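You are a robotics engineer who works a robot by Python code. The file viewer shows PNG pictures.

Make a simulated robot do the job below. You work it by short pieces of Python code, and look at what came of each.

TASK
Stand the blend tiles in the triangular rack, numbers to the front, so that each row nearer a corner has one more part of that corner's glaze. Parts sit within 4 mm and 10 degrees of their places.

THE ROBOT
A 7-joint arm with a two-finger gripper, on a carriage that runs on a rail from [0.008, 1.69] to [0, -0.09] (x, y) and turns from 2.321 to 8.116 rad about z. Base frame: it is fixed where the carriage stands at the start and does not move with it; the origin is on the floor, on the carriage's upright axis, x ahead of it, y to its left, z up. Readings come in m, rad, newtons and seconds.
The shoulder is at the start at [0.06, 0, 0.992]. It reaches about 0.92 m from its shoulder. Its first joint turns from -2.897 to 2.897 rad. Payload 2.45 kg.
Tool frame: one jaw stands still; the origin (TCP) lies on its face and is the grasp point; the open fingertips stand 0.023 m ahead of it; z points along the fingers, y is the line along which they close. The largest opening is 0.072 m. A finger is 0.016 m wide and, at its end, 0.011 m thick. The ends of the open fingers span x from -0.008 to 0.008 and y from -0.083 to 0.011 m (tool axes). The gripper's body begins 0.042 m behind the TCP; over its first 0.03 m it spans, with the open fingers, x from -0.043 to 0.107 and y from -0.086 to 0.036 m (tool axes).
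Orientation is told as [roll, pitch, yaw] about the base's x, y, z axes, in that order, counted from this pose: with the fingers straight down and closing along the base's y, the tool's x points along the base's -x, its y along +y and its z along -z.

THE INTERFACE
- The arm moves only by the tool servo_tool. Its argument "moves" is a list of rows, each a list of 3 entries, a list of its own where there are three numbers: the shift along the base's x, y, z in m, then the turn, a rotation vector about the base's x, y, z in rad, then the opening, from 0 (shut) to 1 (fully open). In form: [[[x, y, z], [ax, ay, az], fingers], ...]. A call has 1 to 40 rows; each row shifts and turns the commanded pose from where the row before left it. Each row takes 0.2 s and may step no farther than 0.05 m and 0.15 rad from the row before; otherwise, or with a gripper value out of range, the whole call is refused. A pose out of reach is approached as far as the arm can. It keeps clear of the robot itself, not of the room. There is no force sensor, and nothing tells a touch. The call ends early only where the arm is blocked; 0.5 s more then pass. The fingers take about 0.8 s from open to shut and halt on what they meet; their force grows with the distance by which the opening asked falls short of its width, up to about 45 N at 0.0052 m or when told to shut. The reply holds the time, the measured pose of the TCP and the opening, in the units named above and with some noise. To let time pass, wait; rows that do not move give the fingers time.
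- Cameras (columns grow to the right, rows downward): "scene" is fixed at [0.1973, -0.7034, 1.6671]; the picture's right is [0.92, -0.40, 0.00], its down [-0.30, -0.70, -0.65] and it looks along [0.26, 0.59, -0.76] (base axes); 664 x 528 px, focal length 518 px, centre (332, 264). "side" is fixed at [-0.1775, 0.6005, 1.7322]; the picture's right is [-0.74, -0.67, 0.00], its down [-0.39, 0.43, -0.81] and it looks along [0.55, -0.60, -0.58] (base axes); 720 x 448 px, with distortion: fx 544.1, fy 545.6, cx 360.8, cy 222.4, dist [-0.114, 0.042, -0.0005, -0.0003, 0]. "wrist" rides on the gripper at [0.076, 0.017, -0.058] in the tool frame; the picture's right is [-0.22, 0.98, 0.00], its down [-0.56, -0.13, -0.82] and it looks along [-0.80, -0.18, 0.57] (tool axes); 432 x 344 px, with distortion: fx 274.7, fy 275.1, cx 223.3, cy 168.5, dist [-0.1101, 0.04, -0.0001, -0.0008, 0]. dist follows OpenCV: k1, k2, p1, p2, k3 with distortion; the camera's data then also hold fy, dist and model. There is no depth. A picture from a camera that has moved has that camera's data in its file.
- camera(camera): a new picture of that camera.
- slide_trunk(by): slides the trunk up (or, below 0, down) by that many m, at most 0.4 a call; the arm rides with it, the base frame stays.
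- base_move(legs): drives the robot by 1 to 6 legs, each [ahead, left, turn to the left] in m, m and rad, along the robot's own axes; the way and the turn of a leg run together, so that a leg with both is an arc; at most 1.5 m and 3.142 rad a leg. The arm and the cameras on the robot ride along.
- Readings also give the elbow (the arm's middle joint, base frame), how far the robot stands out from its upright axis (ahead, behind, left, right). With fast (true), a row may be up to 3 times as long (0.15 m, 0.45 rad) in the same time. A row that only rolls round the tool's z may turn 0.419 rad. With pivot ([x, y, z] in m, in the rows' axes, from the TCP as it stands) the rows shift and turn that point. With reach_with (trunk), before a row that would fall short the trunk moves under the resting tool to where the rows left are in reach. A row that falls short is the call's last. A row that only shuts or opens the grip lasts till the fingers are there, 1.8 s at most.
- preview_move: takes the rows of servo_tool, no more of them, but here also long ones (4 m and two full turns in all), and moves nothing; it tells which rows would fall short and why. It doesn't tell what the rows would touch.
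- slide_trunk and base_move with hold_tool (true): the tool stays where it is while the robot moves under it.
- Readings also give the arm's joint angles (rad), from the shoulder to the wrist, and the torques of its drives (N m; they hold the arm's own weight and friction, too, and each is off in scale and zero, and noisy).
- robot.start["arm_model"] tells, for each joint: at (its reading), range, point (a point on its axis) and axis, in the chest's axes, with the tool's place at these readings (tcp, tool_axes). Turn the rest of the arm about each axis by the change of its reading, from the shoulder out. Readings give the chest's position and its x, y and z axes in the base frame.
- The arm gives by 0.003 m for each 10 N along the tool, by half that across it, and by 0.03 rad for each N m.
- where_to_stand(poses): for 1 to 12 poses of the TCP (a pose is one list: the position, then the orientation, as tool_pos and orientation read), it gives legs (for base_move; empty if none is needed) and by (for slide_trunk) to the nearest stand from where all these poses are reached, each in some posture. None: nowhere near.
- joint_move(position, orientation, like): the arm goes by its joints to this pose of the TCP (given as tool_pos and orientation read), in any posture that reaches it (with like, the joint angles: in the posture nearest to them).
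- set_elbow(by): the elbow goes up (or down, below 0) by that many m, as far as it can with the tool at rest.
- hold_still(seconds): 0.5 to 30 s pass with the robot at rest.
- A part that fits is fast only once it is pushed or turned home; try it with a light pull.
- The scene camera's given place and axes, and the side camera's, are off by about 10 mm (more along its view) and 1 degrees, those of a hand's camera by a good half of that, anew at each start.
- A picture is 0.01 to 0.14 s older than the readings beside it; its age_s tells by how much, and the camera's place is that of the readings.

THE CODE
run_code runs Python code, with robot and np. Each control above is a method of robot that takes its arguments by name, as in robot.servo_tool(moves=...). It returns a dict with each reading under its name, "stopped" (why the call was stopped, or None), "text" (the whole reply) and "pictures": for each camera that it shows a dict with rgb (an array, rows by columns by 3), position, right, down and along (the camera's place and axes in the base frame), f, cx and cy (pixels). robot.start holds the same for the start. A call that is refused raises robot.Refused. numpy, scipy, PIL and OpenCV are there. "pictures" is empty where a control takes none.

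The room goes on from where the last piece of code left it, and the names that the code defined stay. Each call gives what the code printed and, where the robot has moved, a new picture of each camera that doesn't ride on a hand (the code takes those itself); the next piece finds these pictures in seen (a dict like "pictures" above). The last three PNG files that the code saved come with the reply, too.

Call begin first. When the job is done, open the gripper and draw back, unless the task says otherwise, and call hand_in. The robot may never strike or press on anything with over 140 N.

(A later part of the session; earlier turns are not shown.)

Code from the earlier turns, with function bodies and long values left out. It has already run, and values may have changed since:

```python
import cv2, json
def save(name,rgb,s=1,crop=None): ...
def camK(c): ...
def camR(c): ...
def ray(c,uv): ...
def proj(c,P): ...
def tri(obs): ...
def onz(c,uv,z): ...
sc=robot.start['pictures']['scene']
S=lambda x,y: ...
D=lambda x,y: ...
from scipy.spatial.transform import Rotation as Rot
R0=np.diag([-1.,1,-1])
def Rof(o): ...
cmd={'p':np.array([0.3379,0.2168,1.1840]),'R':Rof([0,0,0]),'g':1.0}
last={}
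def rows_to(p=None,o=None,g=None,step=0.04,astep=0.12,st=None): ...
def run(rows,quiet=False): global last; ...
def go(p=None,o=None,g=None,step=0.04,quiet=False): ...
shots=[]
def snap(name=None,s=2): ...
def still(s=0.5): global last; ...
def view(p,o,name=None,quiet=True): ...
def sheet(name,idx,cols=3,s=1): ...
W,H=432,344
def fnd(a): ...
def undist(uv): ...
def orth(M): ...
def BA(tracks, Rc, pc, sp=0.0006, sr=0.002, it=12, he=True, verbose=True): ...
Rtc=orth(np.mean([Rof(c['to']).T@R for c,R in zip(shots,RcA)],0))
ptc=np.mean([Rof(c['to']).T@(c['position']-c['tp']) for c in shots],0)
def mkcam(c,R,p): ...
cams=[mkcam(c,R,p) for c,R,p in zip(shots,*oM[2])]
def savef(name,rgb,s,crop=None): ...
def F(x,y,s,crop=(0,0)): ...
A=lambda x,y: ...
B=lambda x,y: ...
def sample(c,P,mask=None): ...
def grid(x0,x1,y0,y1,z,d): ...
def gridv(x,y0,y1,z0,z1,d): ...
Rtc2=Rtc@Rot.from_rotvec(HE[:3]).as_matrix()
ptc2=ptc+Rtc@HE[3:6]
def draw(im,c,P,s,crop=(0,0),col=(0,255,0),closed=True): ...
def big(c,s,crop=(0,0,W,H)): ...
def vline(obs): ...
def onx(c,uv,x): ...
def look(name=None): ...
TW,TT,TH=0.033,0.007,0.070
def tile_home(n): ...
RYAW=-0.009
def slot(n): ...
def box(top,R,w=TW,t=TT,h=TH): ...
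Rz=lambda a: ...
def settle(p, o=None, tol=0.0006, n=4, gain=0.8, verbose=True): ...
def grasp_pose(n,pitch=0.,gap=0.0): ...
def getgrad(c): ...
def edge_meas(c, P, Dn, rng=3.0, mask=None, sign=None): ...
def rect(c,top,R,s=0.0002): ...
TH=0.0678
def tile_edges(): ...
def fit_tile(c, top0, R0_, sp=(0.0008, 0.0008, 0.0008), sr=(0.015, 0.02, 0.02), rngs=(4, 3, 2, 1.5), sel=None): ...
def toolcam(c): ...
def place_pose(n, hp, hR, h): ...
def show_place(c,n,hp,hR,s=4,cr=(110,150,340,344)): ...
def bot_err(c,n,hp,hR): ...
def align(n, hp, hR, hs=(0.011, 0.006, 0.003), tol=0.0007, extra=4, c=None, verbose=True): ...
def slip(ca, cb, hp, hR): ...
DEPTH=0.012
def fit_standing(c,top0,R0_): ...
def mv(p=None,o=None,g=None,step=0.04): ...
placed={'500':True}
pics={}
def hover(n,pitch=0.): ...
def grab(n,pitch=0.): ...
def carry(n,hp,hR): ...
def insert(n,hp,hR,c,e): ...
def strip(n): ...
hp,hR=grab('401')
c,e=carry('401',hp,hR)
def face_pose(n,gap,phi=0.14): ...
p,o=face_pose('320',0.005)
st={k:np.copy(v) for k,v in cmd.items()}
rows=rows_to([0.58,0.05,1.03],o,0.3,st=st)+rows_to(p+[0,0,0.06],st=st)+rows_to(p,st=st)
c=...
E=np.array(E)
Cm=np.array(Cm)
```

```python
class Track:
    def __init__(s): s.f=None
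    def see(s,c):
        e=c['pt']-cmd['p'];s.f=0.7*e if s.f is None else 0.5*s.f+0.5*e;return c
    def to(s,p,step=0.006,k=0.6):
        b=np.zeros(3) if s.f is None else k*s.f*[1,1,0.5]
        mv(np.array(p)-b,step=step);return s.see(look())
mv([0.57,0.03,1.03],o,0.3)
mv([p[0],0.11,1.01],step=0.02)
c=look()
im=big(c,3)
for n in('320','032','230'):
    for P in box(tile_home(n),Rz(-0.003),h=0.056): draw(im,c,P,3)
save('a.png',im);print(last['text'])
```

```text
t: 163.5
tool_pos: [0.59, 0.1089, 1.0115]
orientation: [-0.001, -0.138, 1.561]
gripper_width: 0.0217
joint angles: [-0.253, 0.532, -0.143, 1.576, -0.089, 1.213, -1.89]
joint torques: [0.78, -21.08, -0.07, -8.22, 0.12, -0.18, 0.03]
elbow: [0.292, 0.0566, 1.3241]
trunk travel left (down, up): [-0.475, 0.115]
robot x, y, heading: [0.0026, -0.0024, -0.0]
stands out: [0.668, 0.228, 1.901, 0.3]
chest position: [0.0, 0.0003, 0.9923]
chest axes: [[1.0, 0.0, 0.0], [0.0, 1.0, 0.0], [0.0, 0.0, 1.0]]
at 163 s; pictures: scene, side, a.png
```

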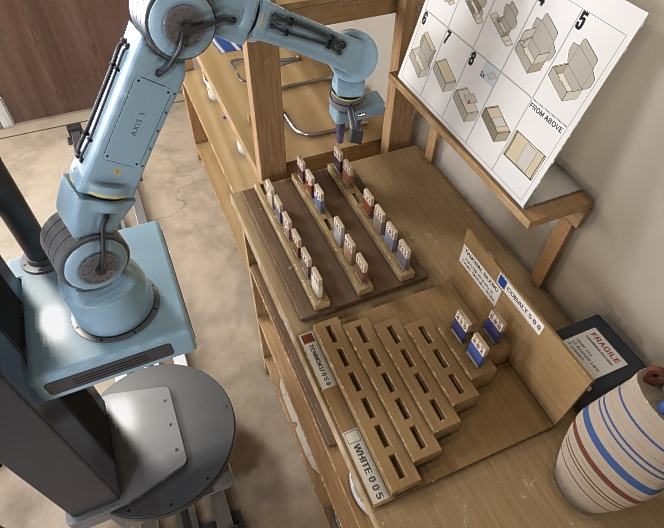

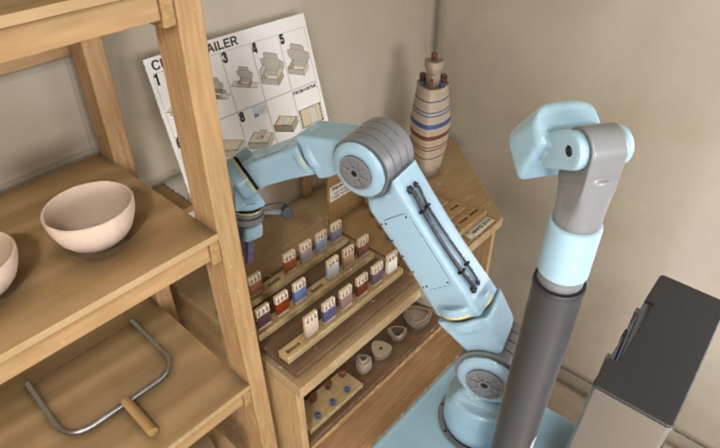

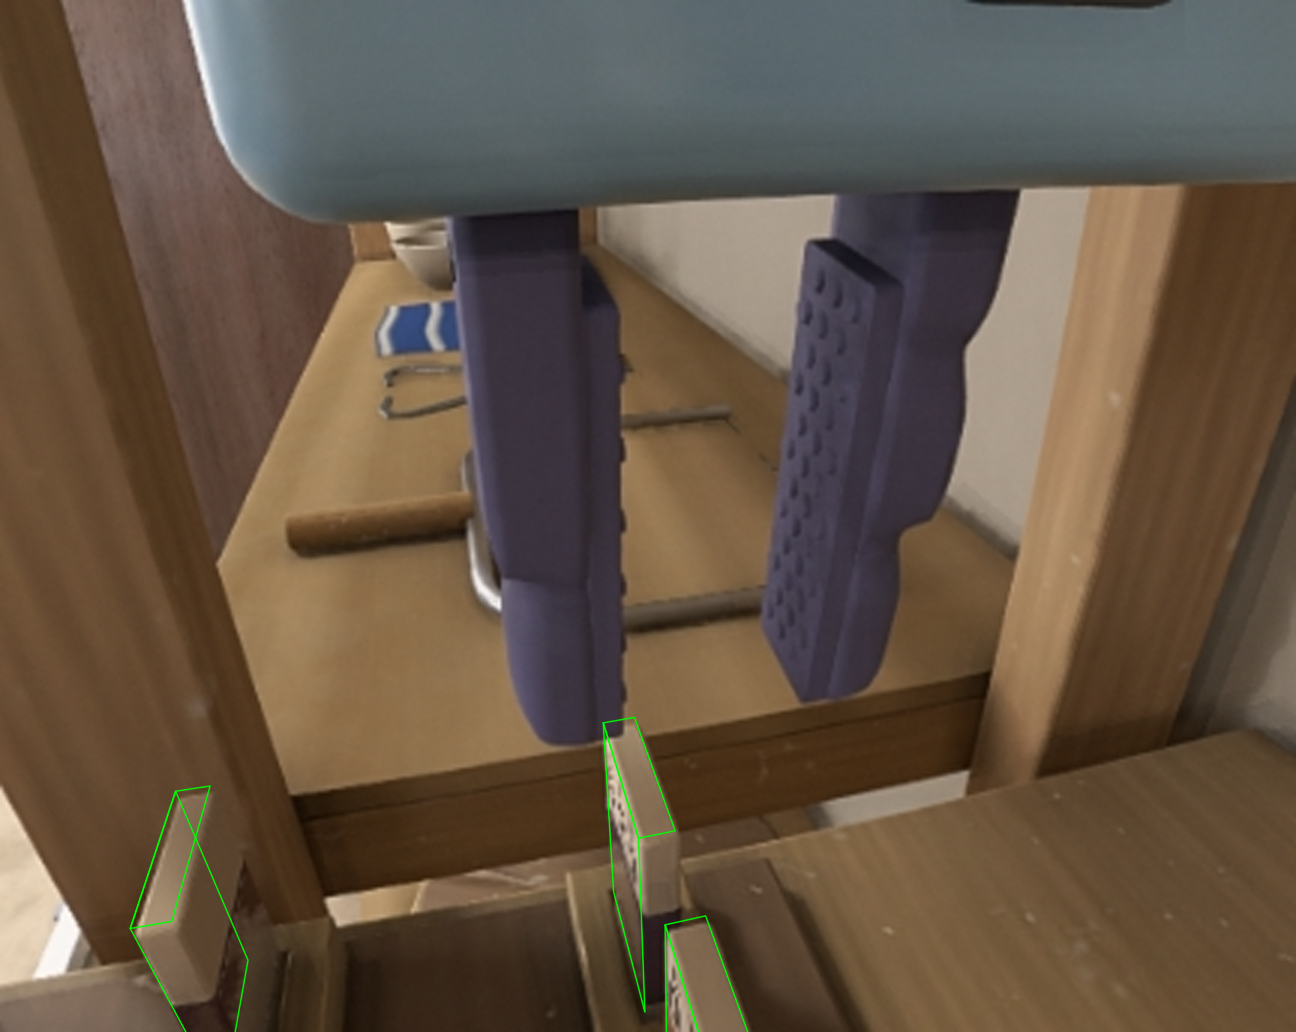

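```python
def face_grab(n):
    p,o=face_pose(n,0.005)
    mv(p+[0,0,0.045],o,0.3,step=0.015)
    T=Track();c=T.see(look())
    c=T.to(p+[0,0,0.029]);print(np.round((c['pt']-p)*1e3,1))
    assert abs(c['pt'][0]-p[0])<0.003
    c=T.to(p);ca=c;print(np.round((c['pt']-p)*1e3,1))
    pg=face_pose(n,0.0004)[0]
    for i in range(3):
        c=T.to(pg,k=0.6+0.2*i);e=c['pt']-pg;print(np.round(e*1e3,1))
        if abs(e[0])<0.0009: break
    cb=c
    mv(g=0.03);c=look();print('w',c['gw'])
    th=tile_home(n);rel=c['Rt'].T@(th-c['pt']);Rrel=c['Rt'].T@Rz(-0.003);print(rel)
    pics[n]=[ca,cb,c]
    return rel,Rrel
rel,Rrel=face_grab('320')
ims=[]
for c in pics['320']:
    cr=(160,150,280,344);im=big(c,4,cr)
    for P in box(tile_home('320'),Rz(-0.003),h=0.056): draw(im,c,P,4,cr)
    ims.append(im)
save('a.png',np.hstack(ims))
```

```text
[ 1.  -0.3 29.9]
[-0.4  0.3  0.8]
[0.2 1.8 1. ]
w 0.008
[ 0.0007 -0.0027  0.0049]
at 171 s; pictures: scene, side, a.png
```

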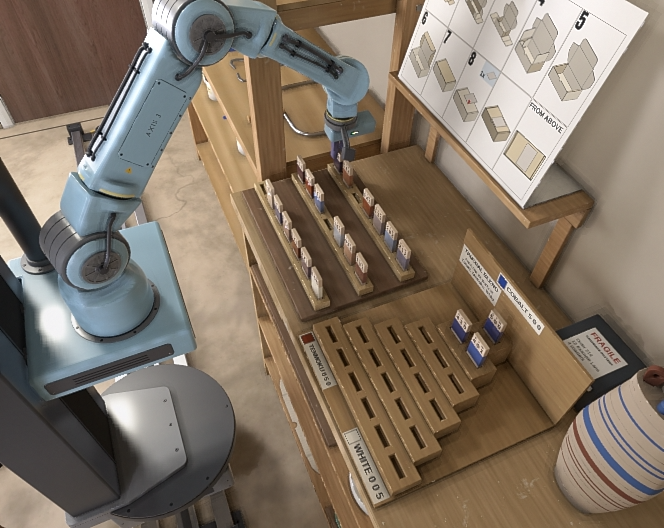

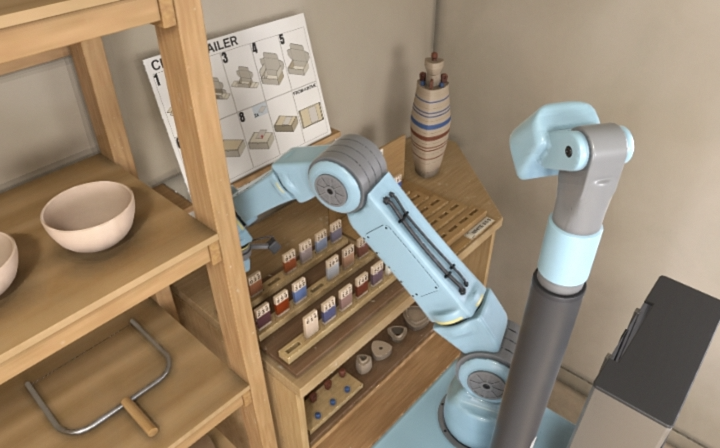

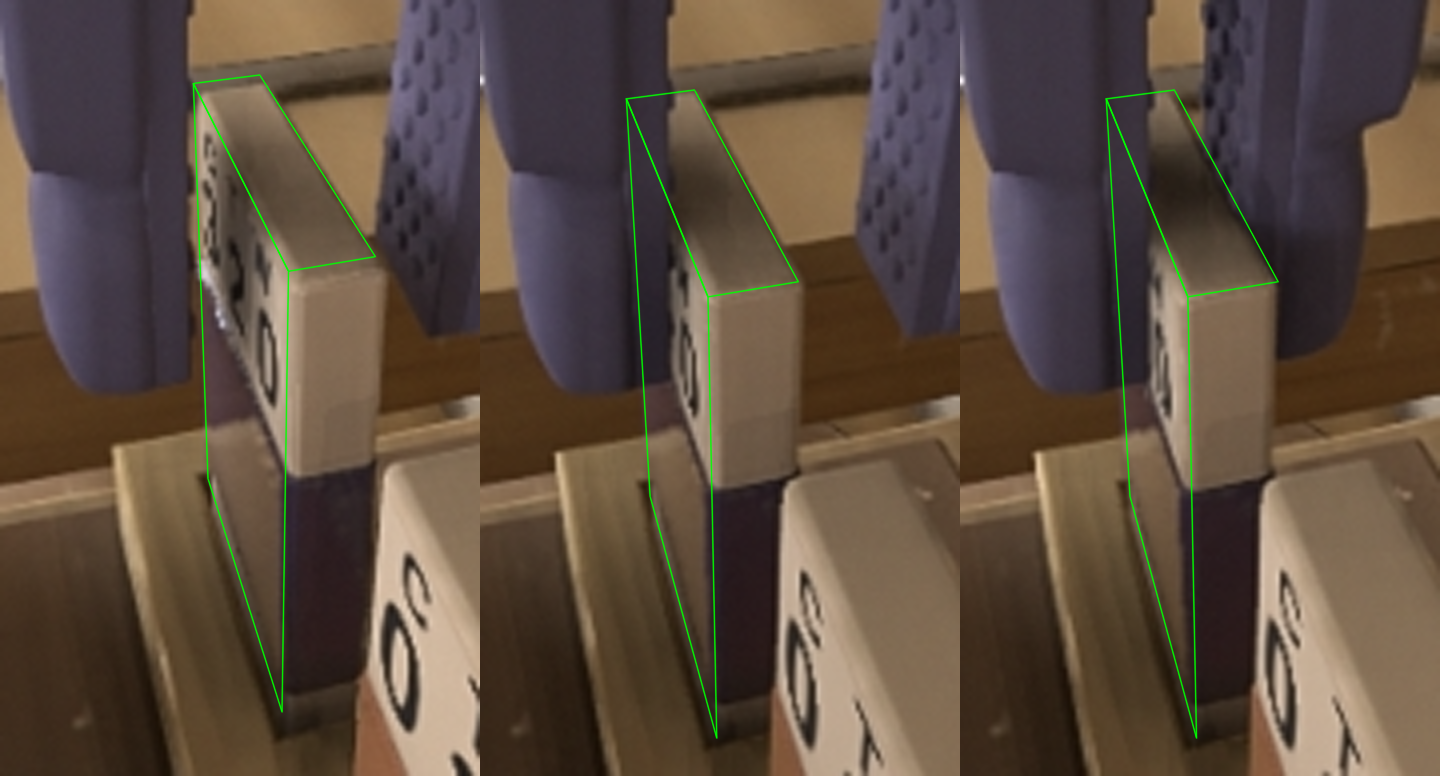

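```python
mv(cmd['p']+[0,0,0.03],step=0.006);c5=look()
mv([cmd['p'][0],cmd['p'][1],1.03],step=0.03)
mv([0.57,0.03,1.05]);c6=look()
def face_edges():
    P=[];Dn=[]
    def L(a,b,n):
        a=np.array(a,float);b=np.array(b,float)
        for t in np.linspace(0,1,n): P.append(a+(b-a)*t);Dn.append((b-a)/np.linalg.norm(b-a))
    return P,Dn
ims=[]
for c in(c5,c6):
    cr=(170,150,270,344);im=big(c,5,cr)
    for P in box(rel,Rrel,t=0.0075,h=TH): draw(im,toolcam(c),P,5,cr)
    draw(im,toolcam(c),np.array([(-.00375,-TW/2,-TH),(.00375,-TW/2,-TH),(.00375,-TW/2,0)])@Rrel.T+rel,5,cr,closed=False)
    ims.append(im)
save('a.png',np.hstack(ims+[big(c6,5,cr)]));print(c6['gw'])
```

```text
0.008
at 175 s; pictures: scene, side, a.png
```

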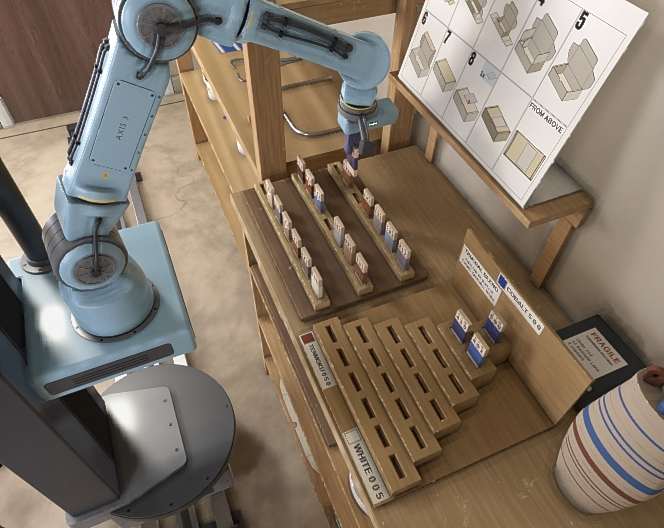

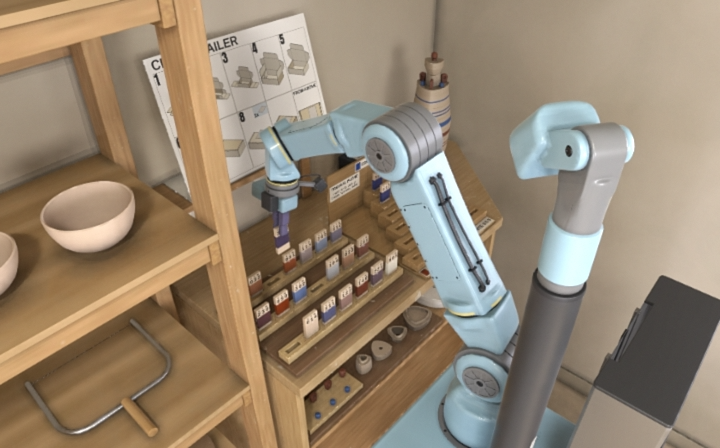

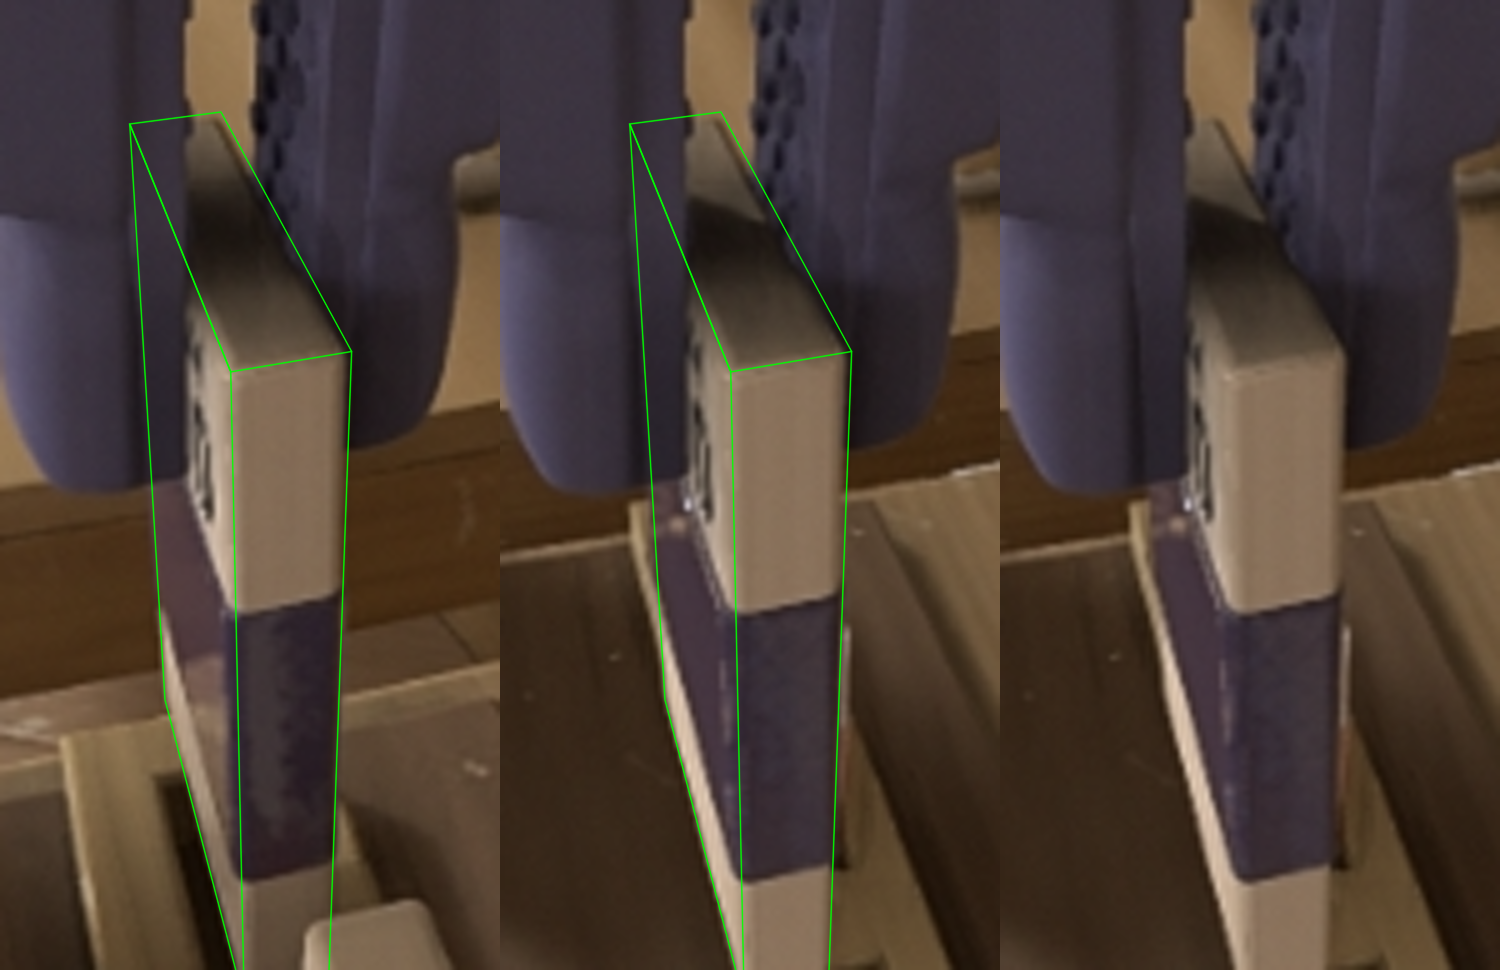

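```python
hp=rel.copy();hp[1]=-0.0023;hR=Rrel
p,o=place_pose('320',hp,hR,0.02)
st={k:np.copy(v) for k,v in cmd.items()}
rows=rows_to([p[0],p[1],1.06],o,st=st)+rows_to(p-[0,0,0.033],st=st)
txt=robot.preview_move(moves=rows)['text'];print(txt)
def line_up(n,hp,hR):
    T=Track();c=T.see(look());log=[bot_err(c,n,hp,hR)]
    for h in(0.013,0.008,0.004):
        c=T.to(place_pose(n,hp,hR,h)[0]);e=bot_err(c,n,hp,hR);log.append(e)
    for i in range(4):
        if np.abs(e[:2]).max()<0.0010: break
        c=T.to(place_pose(n,hp,hR,0.007)[0],k=0.8);log.append(bot_err(c,n,hp,hR))
        c=T.to(place_pose(n,hp,hR,0.0035)[0],k=0.8);e=bot_err(c,n,hp,hR);log.append(e)
    print(' line up',*[np.round(a*1e3,1) for a in log])
    return T,c,e
if 'every row' in txt:
    mv([p[0],p[1],1.06],o);mv(p,step=0.015)
    T,c,e=line_up('320',hp,hR);print(last['joint angles'])
    save('a.png',show_place(c,'320',hp,hR,4,(100,150,340,344)))
    save('b.png',big(c,6,(160,240,300,344)))
```

```text
every row is in reach
 line up [-0.   0.4 22.4] [-1.3 -0.2 13. ] [1.6 0.4 8.2] [-0.3 -0.5  4.5]
[0.503, 0.749, -0.227, 1.309, -0.122, 1.419, -2.752]
at 183 s; pictures: scene, side, a.png, b.png
```

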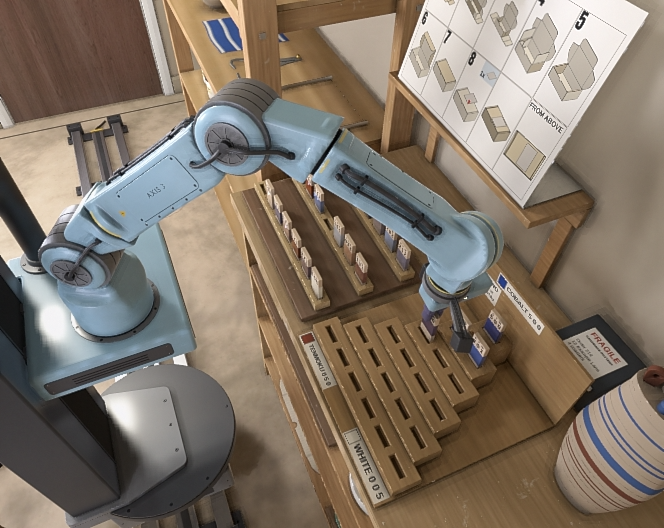

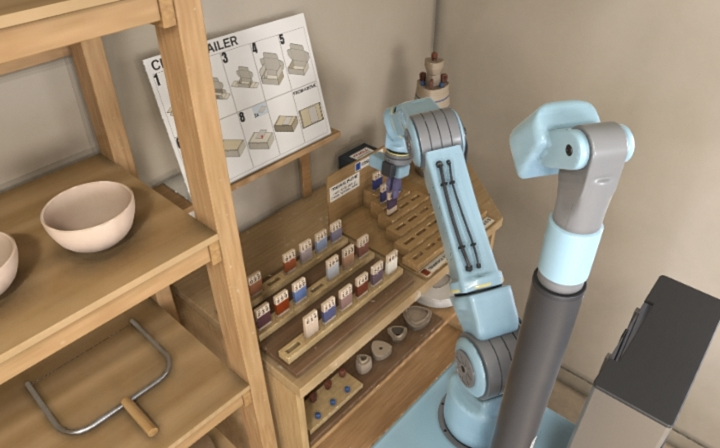

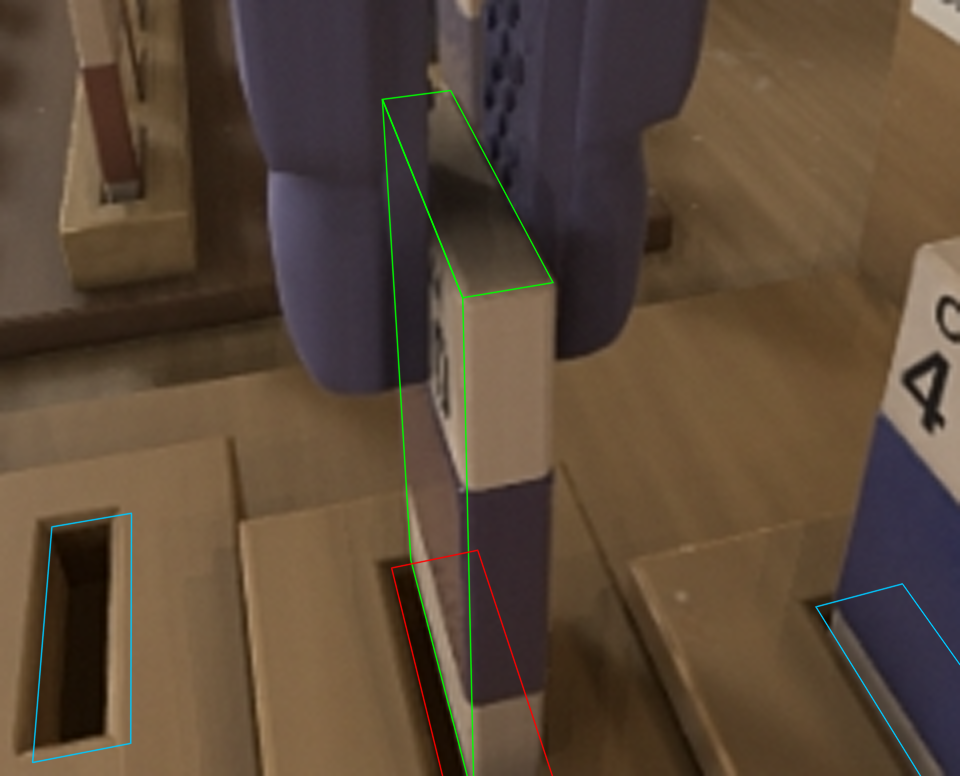

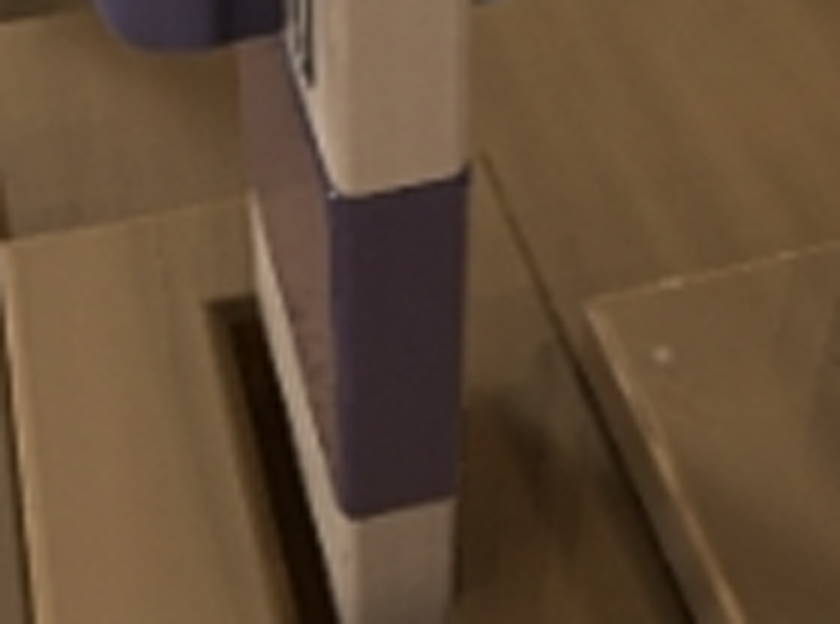

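```python
def slot_ortho(c,n,s=0.0001):
    G=grid(-0.03,0.03,-0.032,0.032,0.,s)@Rz(RYAW).T+slot(n)
    im,_=sample(c,G);o=np.clip(im*1.6,0,255).astype(np.uint8).copy()
    for x in(-0.024,-0.006,0,0.006,0.024): o[int(round((0.03-x)/s)),::10]=(0,255,0)
    for y in(-0.019,0,0.019,0.031): o[::10,int(round((0.032-y)/s))]=(0,255,0)
    return o
save('a.png',np.vstack([np.hstack([slot_ortho(c,'230'),slot_ortho(c,'320')]),np.hstack([slot_ortho(cams[8],'230'),slot_ortho(cams[5],'050')])]))
```

```text
at 183 s; pictures: a.png
```

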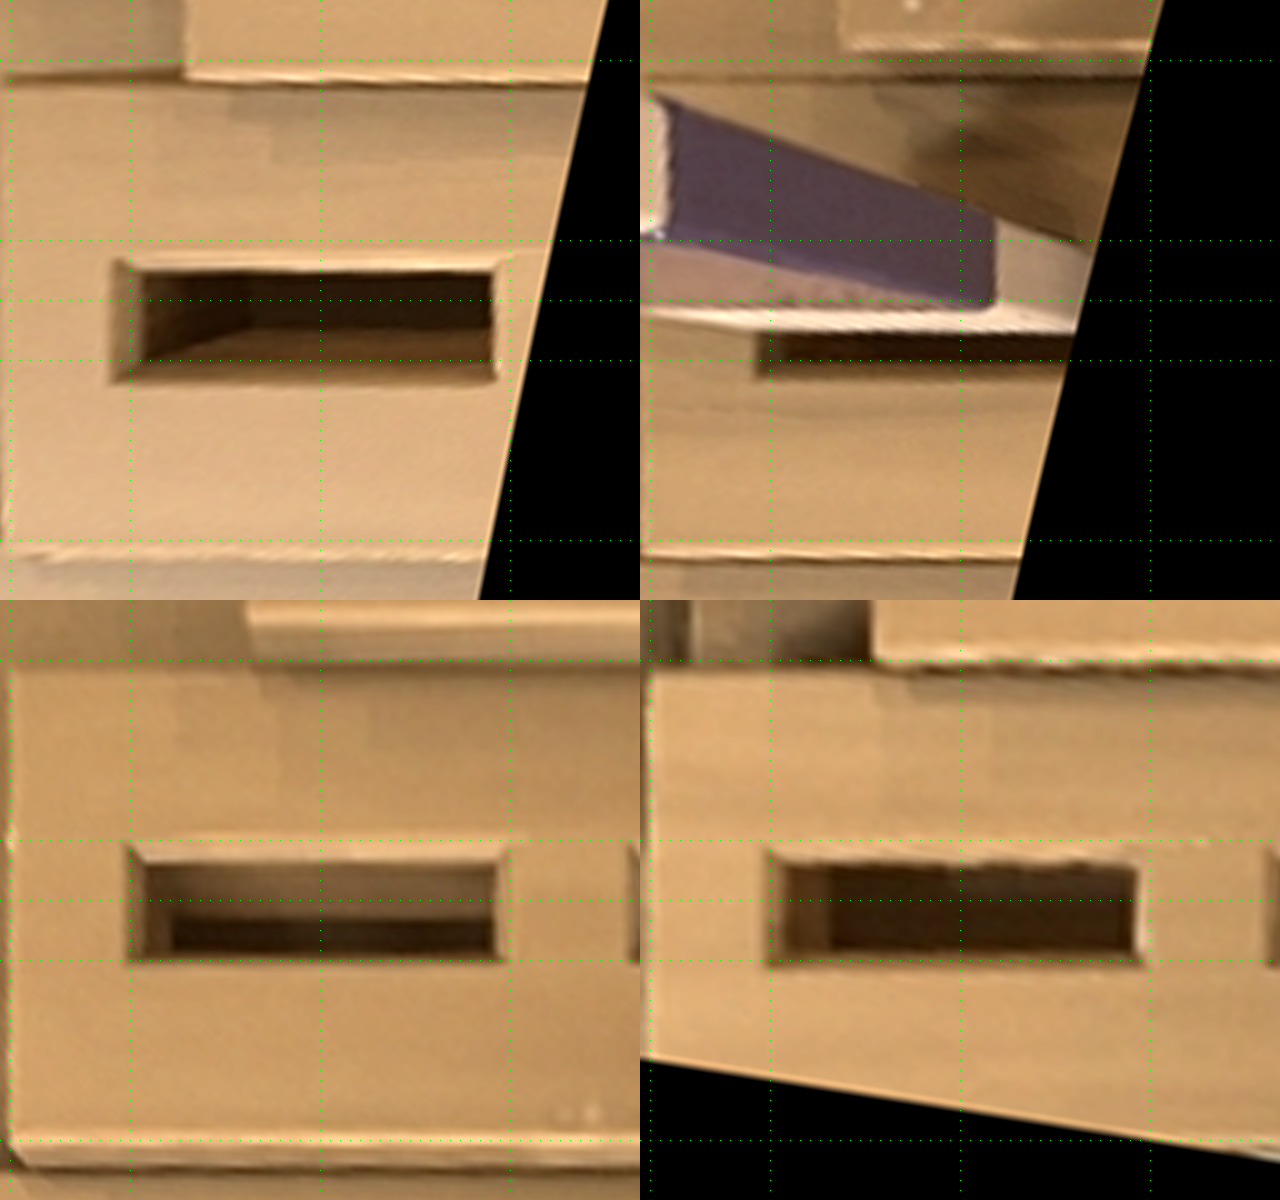

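```python
def shift_scene(box_,cur=None):
    x0,y0,x1,y1=box_
    cur=robot.camera(camera='scene')['pictures']['scene']['rgb'] if cur is None else cur
    f=lambda im:(lambda g:cv2.GaussianBlur(g,(0,0),0.7)-cv2.GaussianBlur(g,(0,0),4))(np.log(im.astype(np.float32).mean(2)+5))
    a=f(sc['rgb'])[y0:y1,x0:x1].copy();b=f(cur)[y0:y1,x0:x1].copy()
    M=np.eye(2,3,dtype=np.float32);cc,M=cv2.findTransformECC(a,b,M,cv2.MOTION_TRANSLATION,(3,100,1e-6),None,1)
    return np.round(M[:,2],2),round(cc,2)
cur=robot.camera(camera='scene')['pictures']['scene']['rgb']
for nm,b in[('rack white',(343,428,392,500)),('rack tenmoku',(298,330,338,390)),('rack corner',(530,380,596,428)),('tray corner',(292,298,345,322)),('vase',(580,400,650,500)),('poster',(490,100,560,190))]:
    print(nm,shift_scene(b,cur))
im=big(c,4,(0,60,300,344))
for n in('131','005','212','023','410'):
    t=tile_home(n) if n not in placed else slot(n)+[0,0,TH-DEPTH]
    for P in box(t,Rz(-0.003),h=0.056): draw(im,c,P,4,(0,60))
save('a.png',im);print(c['dis'],c['to'],Rot.from_matrix(c['Rt']@cmd['R'].T).as_rotvec())
```

```text
rack white (array([0.02, 0.  ], dtype=float32), 0.99)
rack tenmoku (array([-0.03,  0.01], dtype=float32), 1.0)
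rack corner (array([0.01, 0.07], dtype=float32), 1.0)
tray corner (array([ 0.03, -0.02], dtype=float32), 0.99)
vase (array([0.02, 0.04], dtype=float32), 1.0)
poster (array([-0.03, -0.02], dtype=float32), 1.0)
[ 0.0005 -0.     -0.0005] [-0.001 -0.14   1.552] [ 0.0019  0.0004 -0.0026]
at 183 s; pictures: a.png
```

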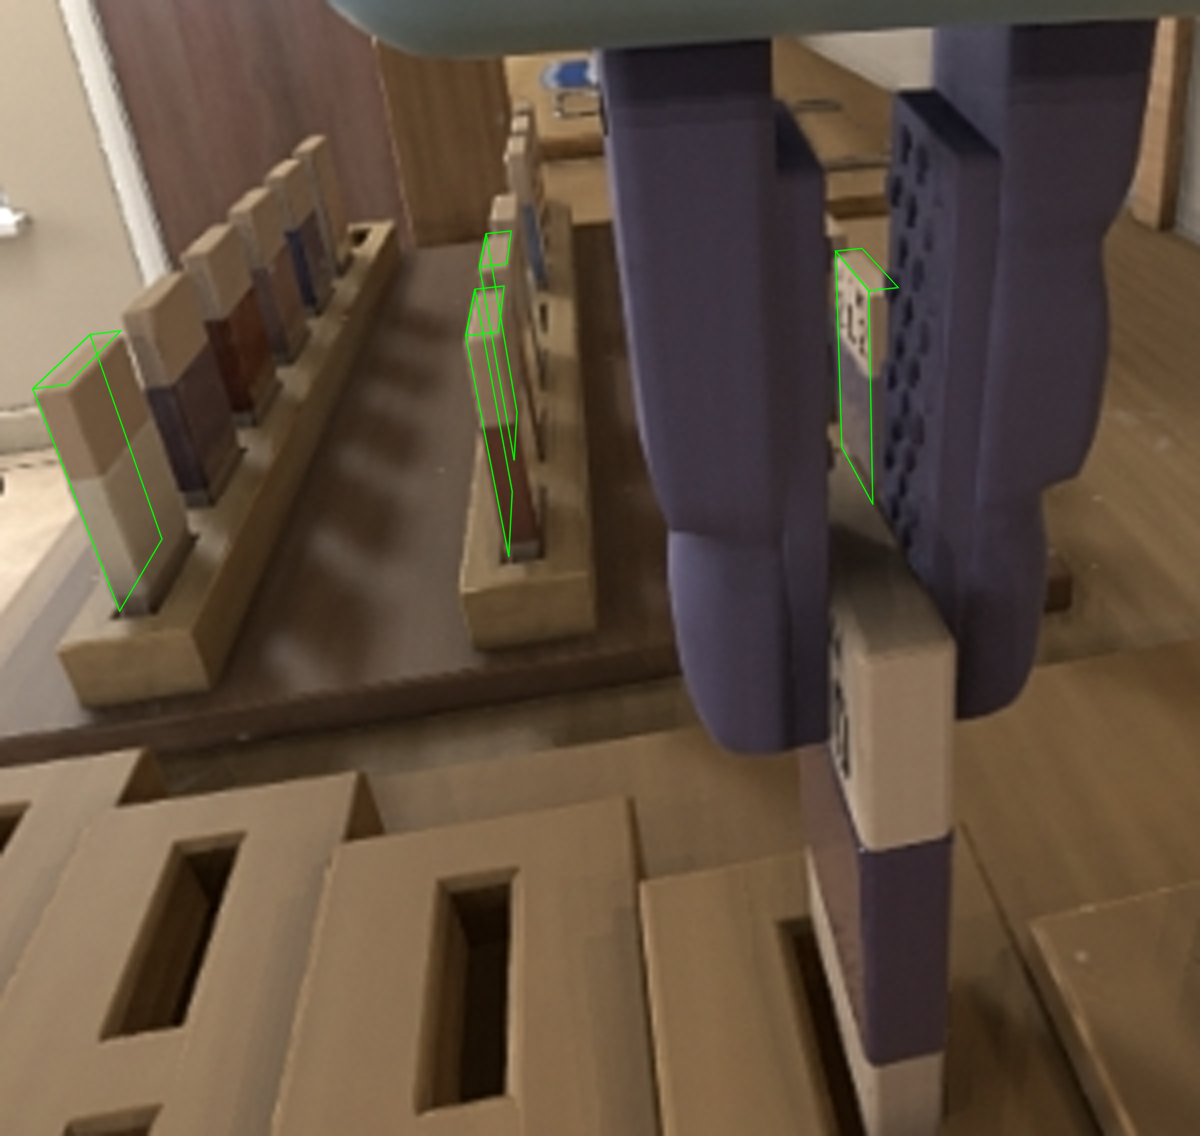

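```python
def rcam(c):
    Ra=orth(camR(c)).T@Rtc.T;Rb=Rof(c['to']);R=orth(Ra+Rb);p=((c['position']-Ra@ptc)+c['tp'])/2
    d=mkcam(c,R@Rtc2,p+R@ptc2);d['Rt']=R;d['pt']=p;return d
side=[rcam(s) for s in shots[-4:]]
def hpf(g,m):
    g=np.log(g+5)*m;mm=m.astype(np.float32);return (g-cv2.GaussianBlur(g,(0,0),16)/np.maximum(cv2.GaussianBlur(mm,(0,0),16),1e-3))*m
def oimg(c,n,dz,s=0.0002,mask=None):
    G=grid(-0.014,0.014,-0.026,0.026,dz,s)@Rz(RYAW).T+slot(n);im,m=sample(c,G,mask);return im.mean(2),m
full=np.full((H,W),255,np.uint8)
# rim extents from profiles: left/right and near/far of the dark region plus chamfer
rowsI=[]
for n in('230','140'):
    ims=[]
    for cc in side:
        G=grid(-0.012,0.012,-0.026,0.026,0.,0.00015)@Rz(RYAW).T+slot(n);im,_=sample(cc,G);o=np.clip(im*1.6,0,255).astype(np.uint8).copy()
        for x in(-0.006,0.006): o[int(round((0.012-x)/0.00015)),::8]=(0,255,0)
        for y in(-0.019,0.019): o[::8,int(round((0.026-y)/0.00015))]=(0,255,0)
        ims.append(o)
    rowsI.append(np.hstack(ims))
for n,ids in(('230',[0,5,7,8]),('230',[10,11,2,1]),('140',[0,5,1,2]),('140',[4,6,11,10])):
    ims=[]
    for i in ids:
        cc=cams[i]
        G=grid(-0.012,0.012,-0.026,0.026,0.,0.00015)@Rz(RYAW).T+slot(n);im,_=sample(cc,G);o=np.clip(im*1.6,0,255).astype(np.uint8).copy()
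        for x in(-0.006,0.006): o[int(round((0.012-x)/0.00015)),::8]=(0,255,0)
        for y in(-0.019,0.019): o[::8,int(round((0.026-y)/0.00015))]=(0,255,0)
        ims.append(o)
    rowsI.append(np.hstack(ims))
save('a.png',np.vstack(rowsI))
```

```text
at 183 s; pictures: a.png
```

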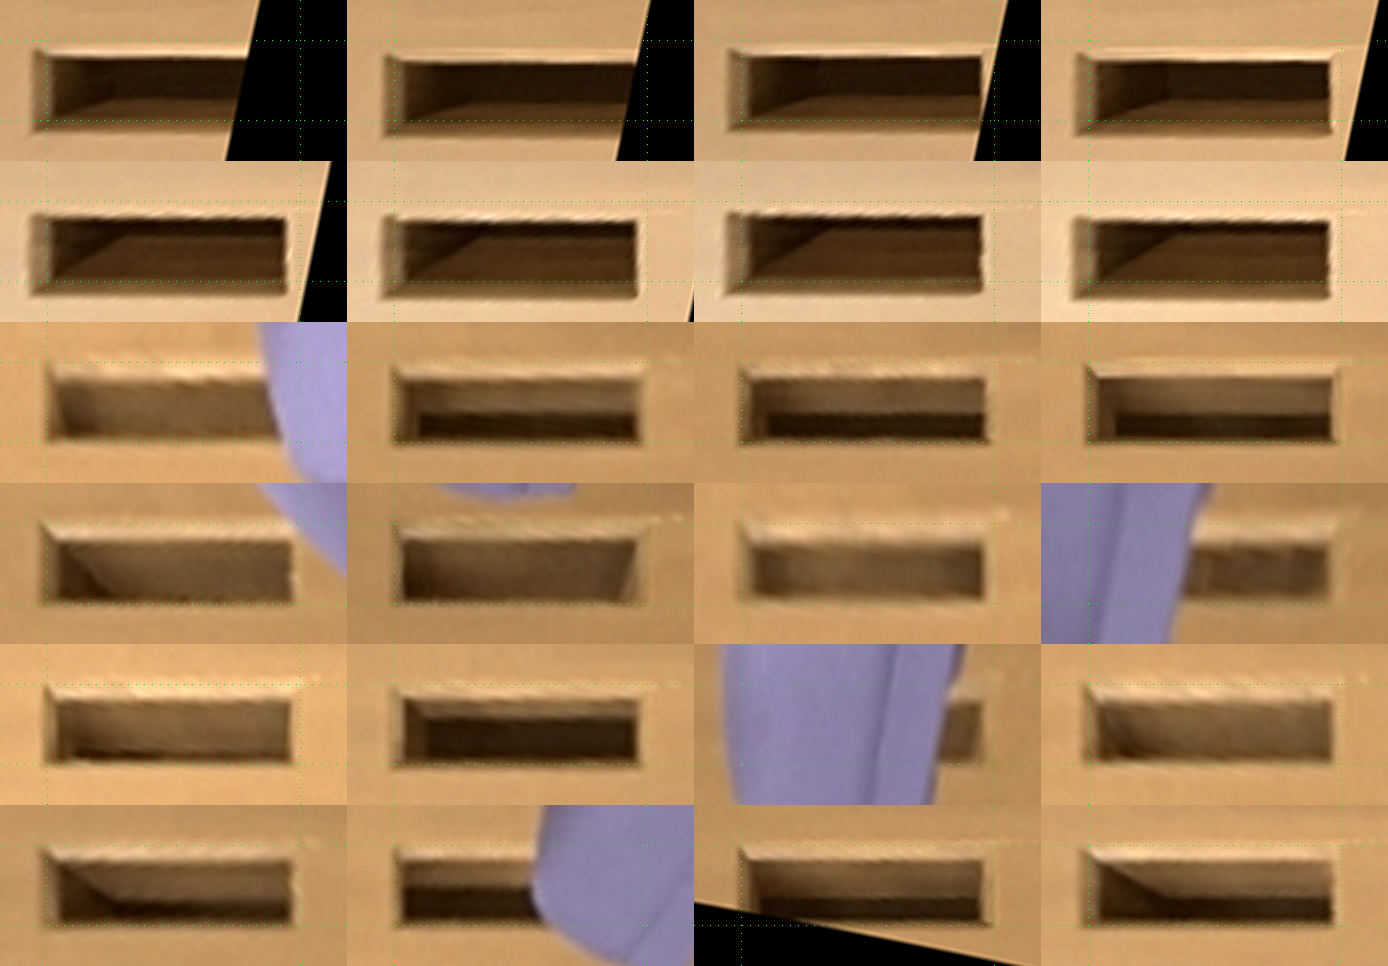

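```python
slot_nom=slot
OFF=np.zeros(3)
def slot(n): return slot_nom(n)+OFF
OFF[:]=[-0.0016,0.0013,0.0005]
c=T.to(place_pose('320',hp,hR,0.007)[0]);print(bot_err(c,'320',hp,hR)*1e3)
c=T.to(place_pose('320',hp,hR,0.003)[0]);e=bot_err(c,'320',hp,hR);print(e*1e3)
save('a.png',show_place(c,'320',hp,hR,4,(100,150,340,344)))
```

```text
[-0.6061  0.8747  7.1097]
[-0.5215 -0.2852  2.6481]
at 185 s; pictures: scene, side, a.png
```

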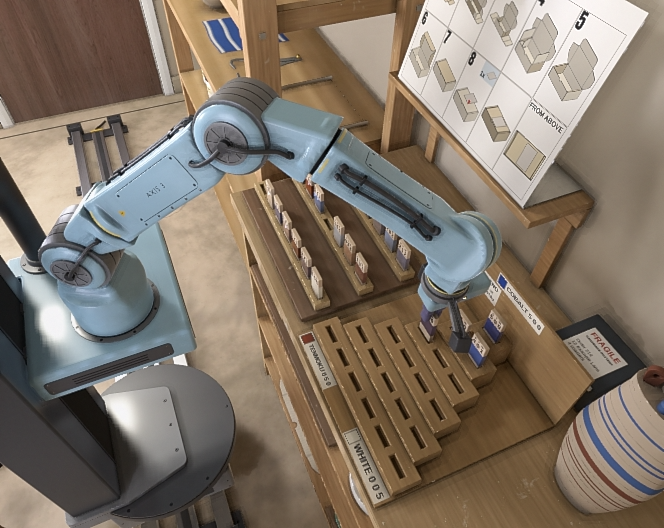

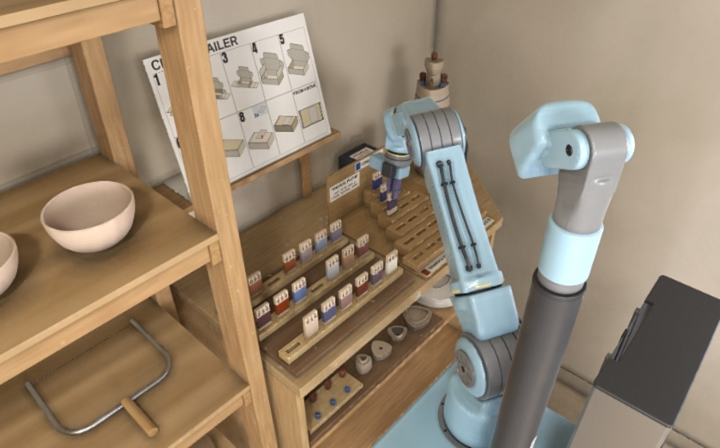

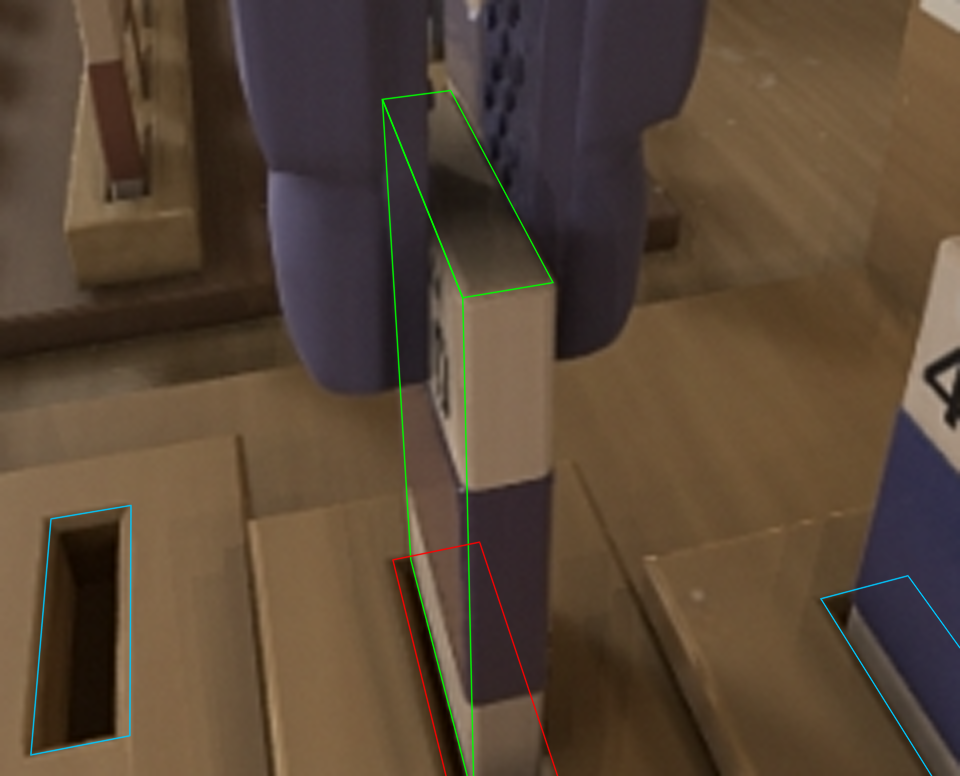

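```python
def slip_face(ca,cb):
    f=lambda c:cv2.resize(c['rgb'][::-1,::-1].astype(np.float32).mean(2),None,fx=3,fy=3,interpolation=cv2.INTER_CUBIC)
    a,b=f(ca),f(cb);out=[]
    for x0,y0,x1,y1 in[(210,218,234,245),(212,262,235,285)]:
        t=a[y0*3:y1*3,x0*3:x1*3];m=cv2.matchTemplate(b[y0*3-24:y1*3+24,x0*3-24:x1*3+24],t,cv2.TM_CCOEFF_NORMED);k=np.unravel_index(m.argmax(),m.shape)
        out+=[(k[1]-24)/3,(k[0]-24)/3]
    return np.round(out,1)
c0=c;ims=[]
for h in(-0.003,-0.0075,-0.011):
    c=T.to(place_pose('320',hp,hR,h)[0],step=0.003);e=bot_err(c,'320',hp,hR);s=slip_face(c0,c);print(np.round(e*1e3,1),s,last['joint torques'])
    ims.append(big(c,3,(150,170,290,344)))
    if np.abs(s[2:]).max()>2 or e[2]>h+0.003: break
save('a.png',np.hstack(ims))
```

```text
[-0.3 -1.4 -3.9] [0. 0. 0. 0.] [-0.75, -25.29, 0.1, -7.68, 0.57, 0.36, 0.11]
[-0.9 -1.7 -6.8] [ 0.  -0.3  0.   0. ] [-1.41, -23.82, 1.21, -7.22, 0.9, 0.73, 0.09]
[-0.  -0.7 -9.8] [ 0.  -0.3  0.   0. ] [-1.79, -23.61, 1.3, -7.03, 1.03, 0.67, 0.08]
at 188 s; pictures: scene, side, a.png
```

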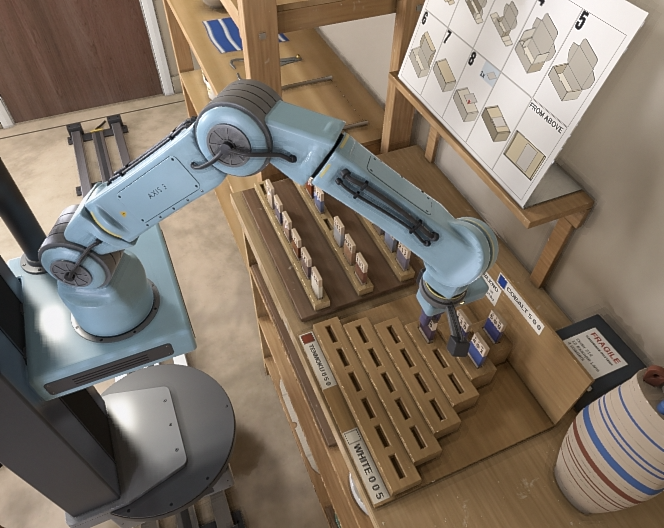

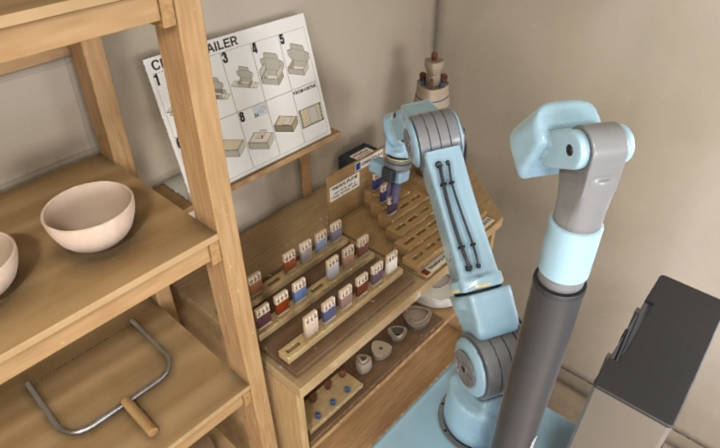

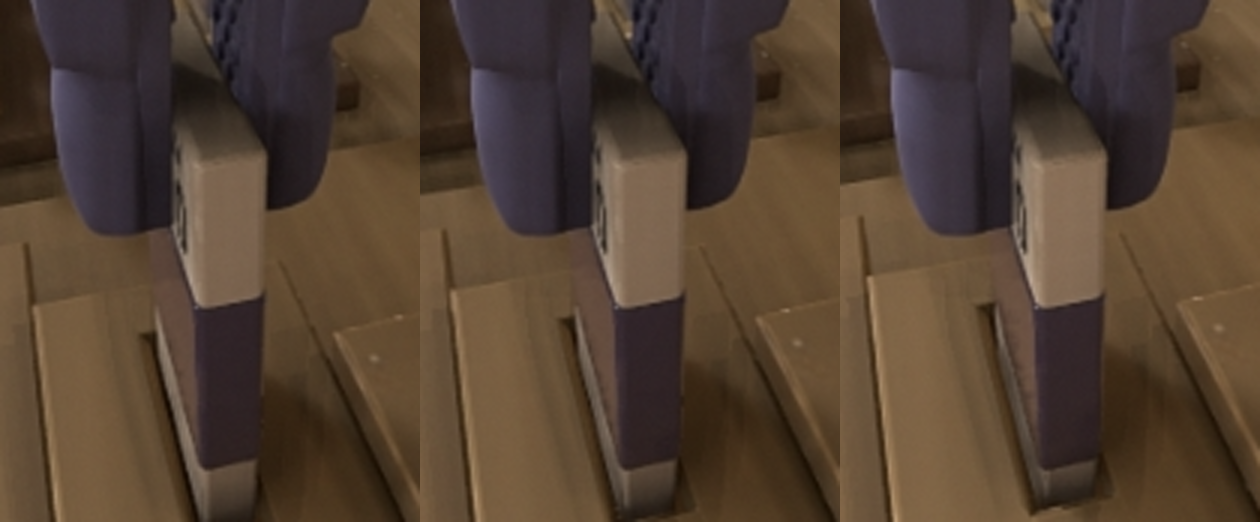

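```python
mv(cmd['p']+[0,-0.0018,-0.0005]);c=look();print(bot_err(c,'320',hp,hR)*1e3,last['joint torques'])
mv(g=0.25);c=look();ims=[big(c,3,(150,170,290,344))];print(bot_err(c,'320',hp,hR)*1e3,last['joint torques'])
run(rows_to(cmd['p']+[-0.003,0,0])+rows_to(cmd['p']+[0,0,0.03],step=0.007),quiet=True)
c=look();ims.append(big(c,3,(150,170,290,344)));placed['320']=True
OFF[:]=0
mv([cmd['p'][0],cmd['p'][1],1.03])
mv([0.50,-0.30,1.03],[0,0,0],0.545);c=look()
im=big(c,3)
for n in placed:
    for P in box(slot(n)+[0,0,TH-DEPTH],Rz(RYAW),h=TH-DEPTH): draw(im,c,P,3)
save('a.png',np.hstack(ims));save('b.png',im)
```

```text
[  0.0452  -2.0888 -11.5324] [-0.51, -23.5, 0.75, -7.38, 0.71, 0.46, 0.07]
[ -0.2143  -1.4761 -11.3366] [0.66, -24.38, -0.73, -8.18, 0.22, -0.04, 0.06]
at 197 s; pictures: scene, side, a.png, b.png
```

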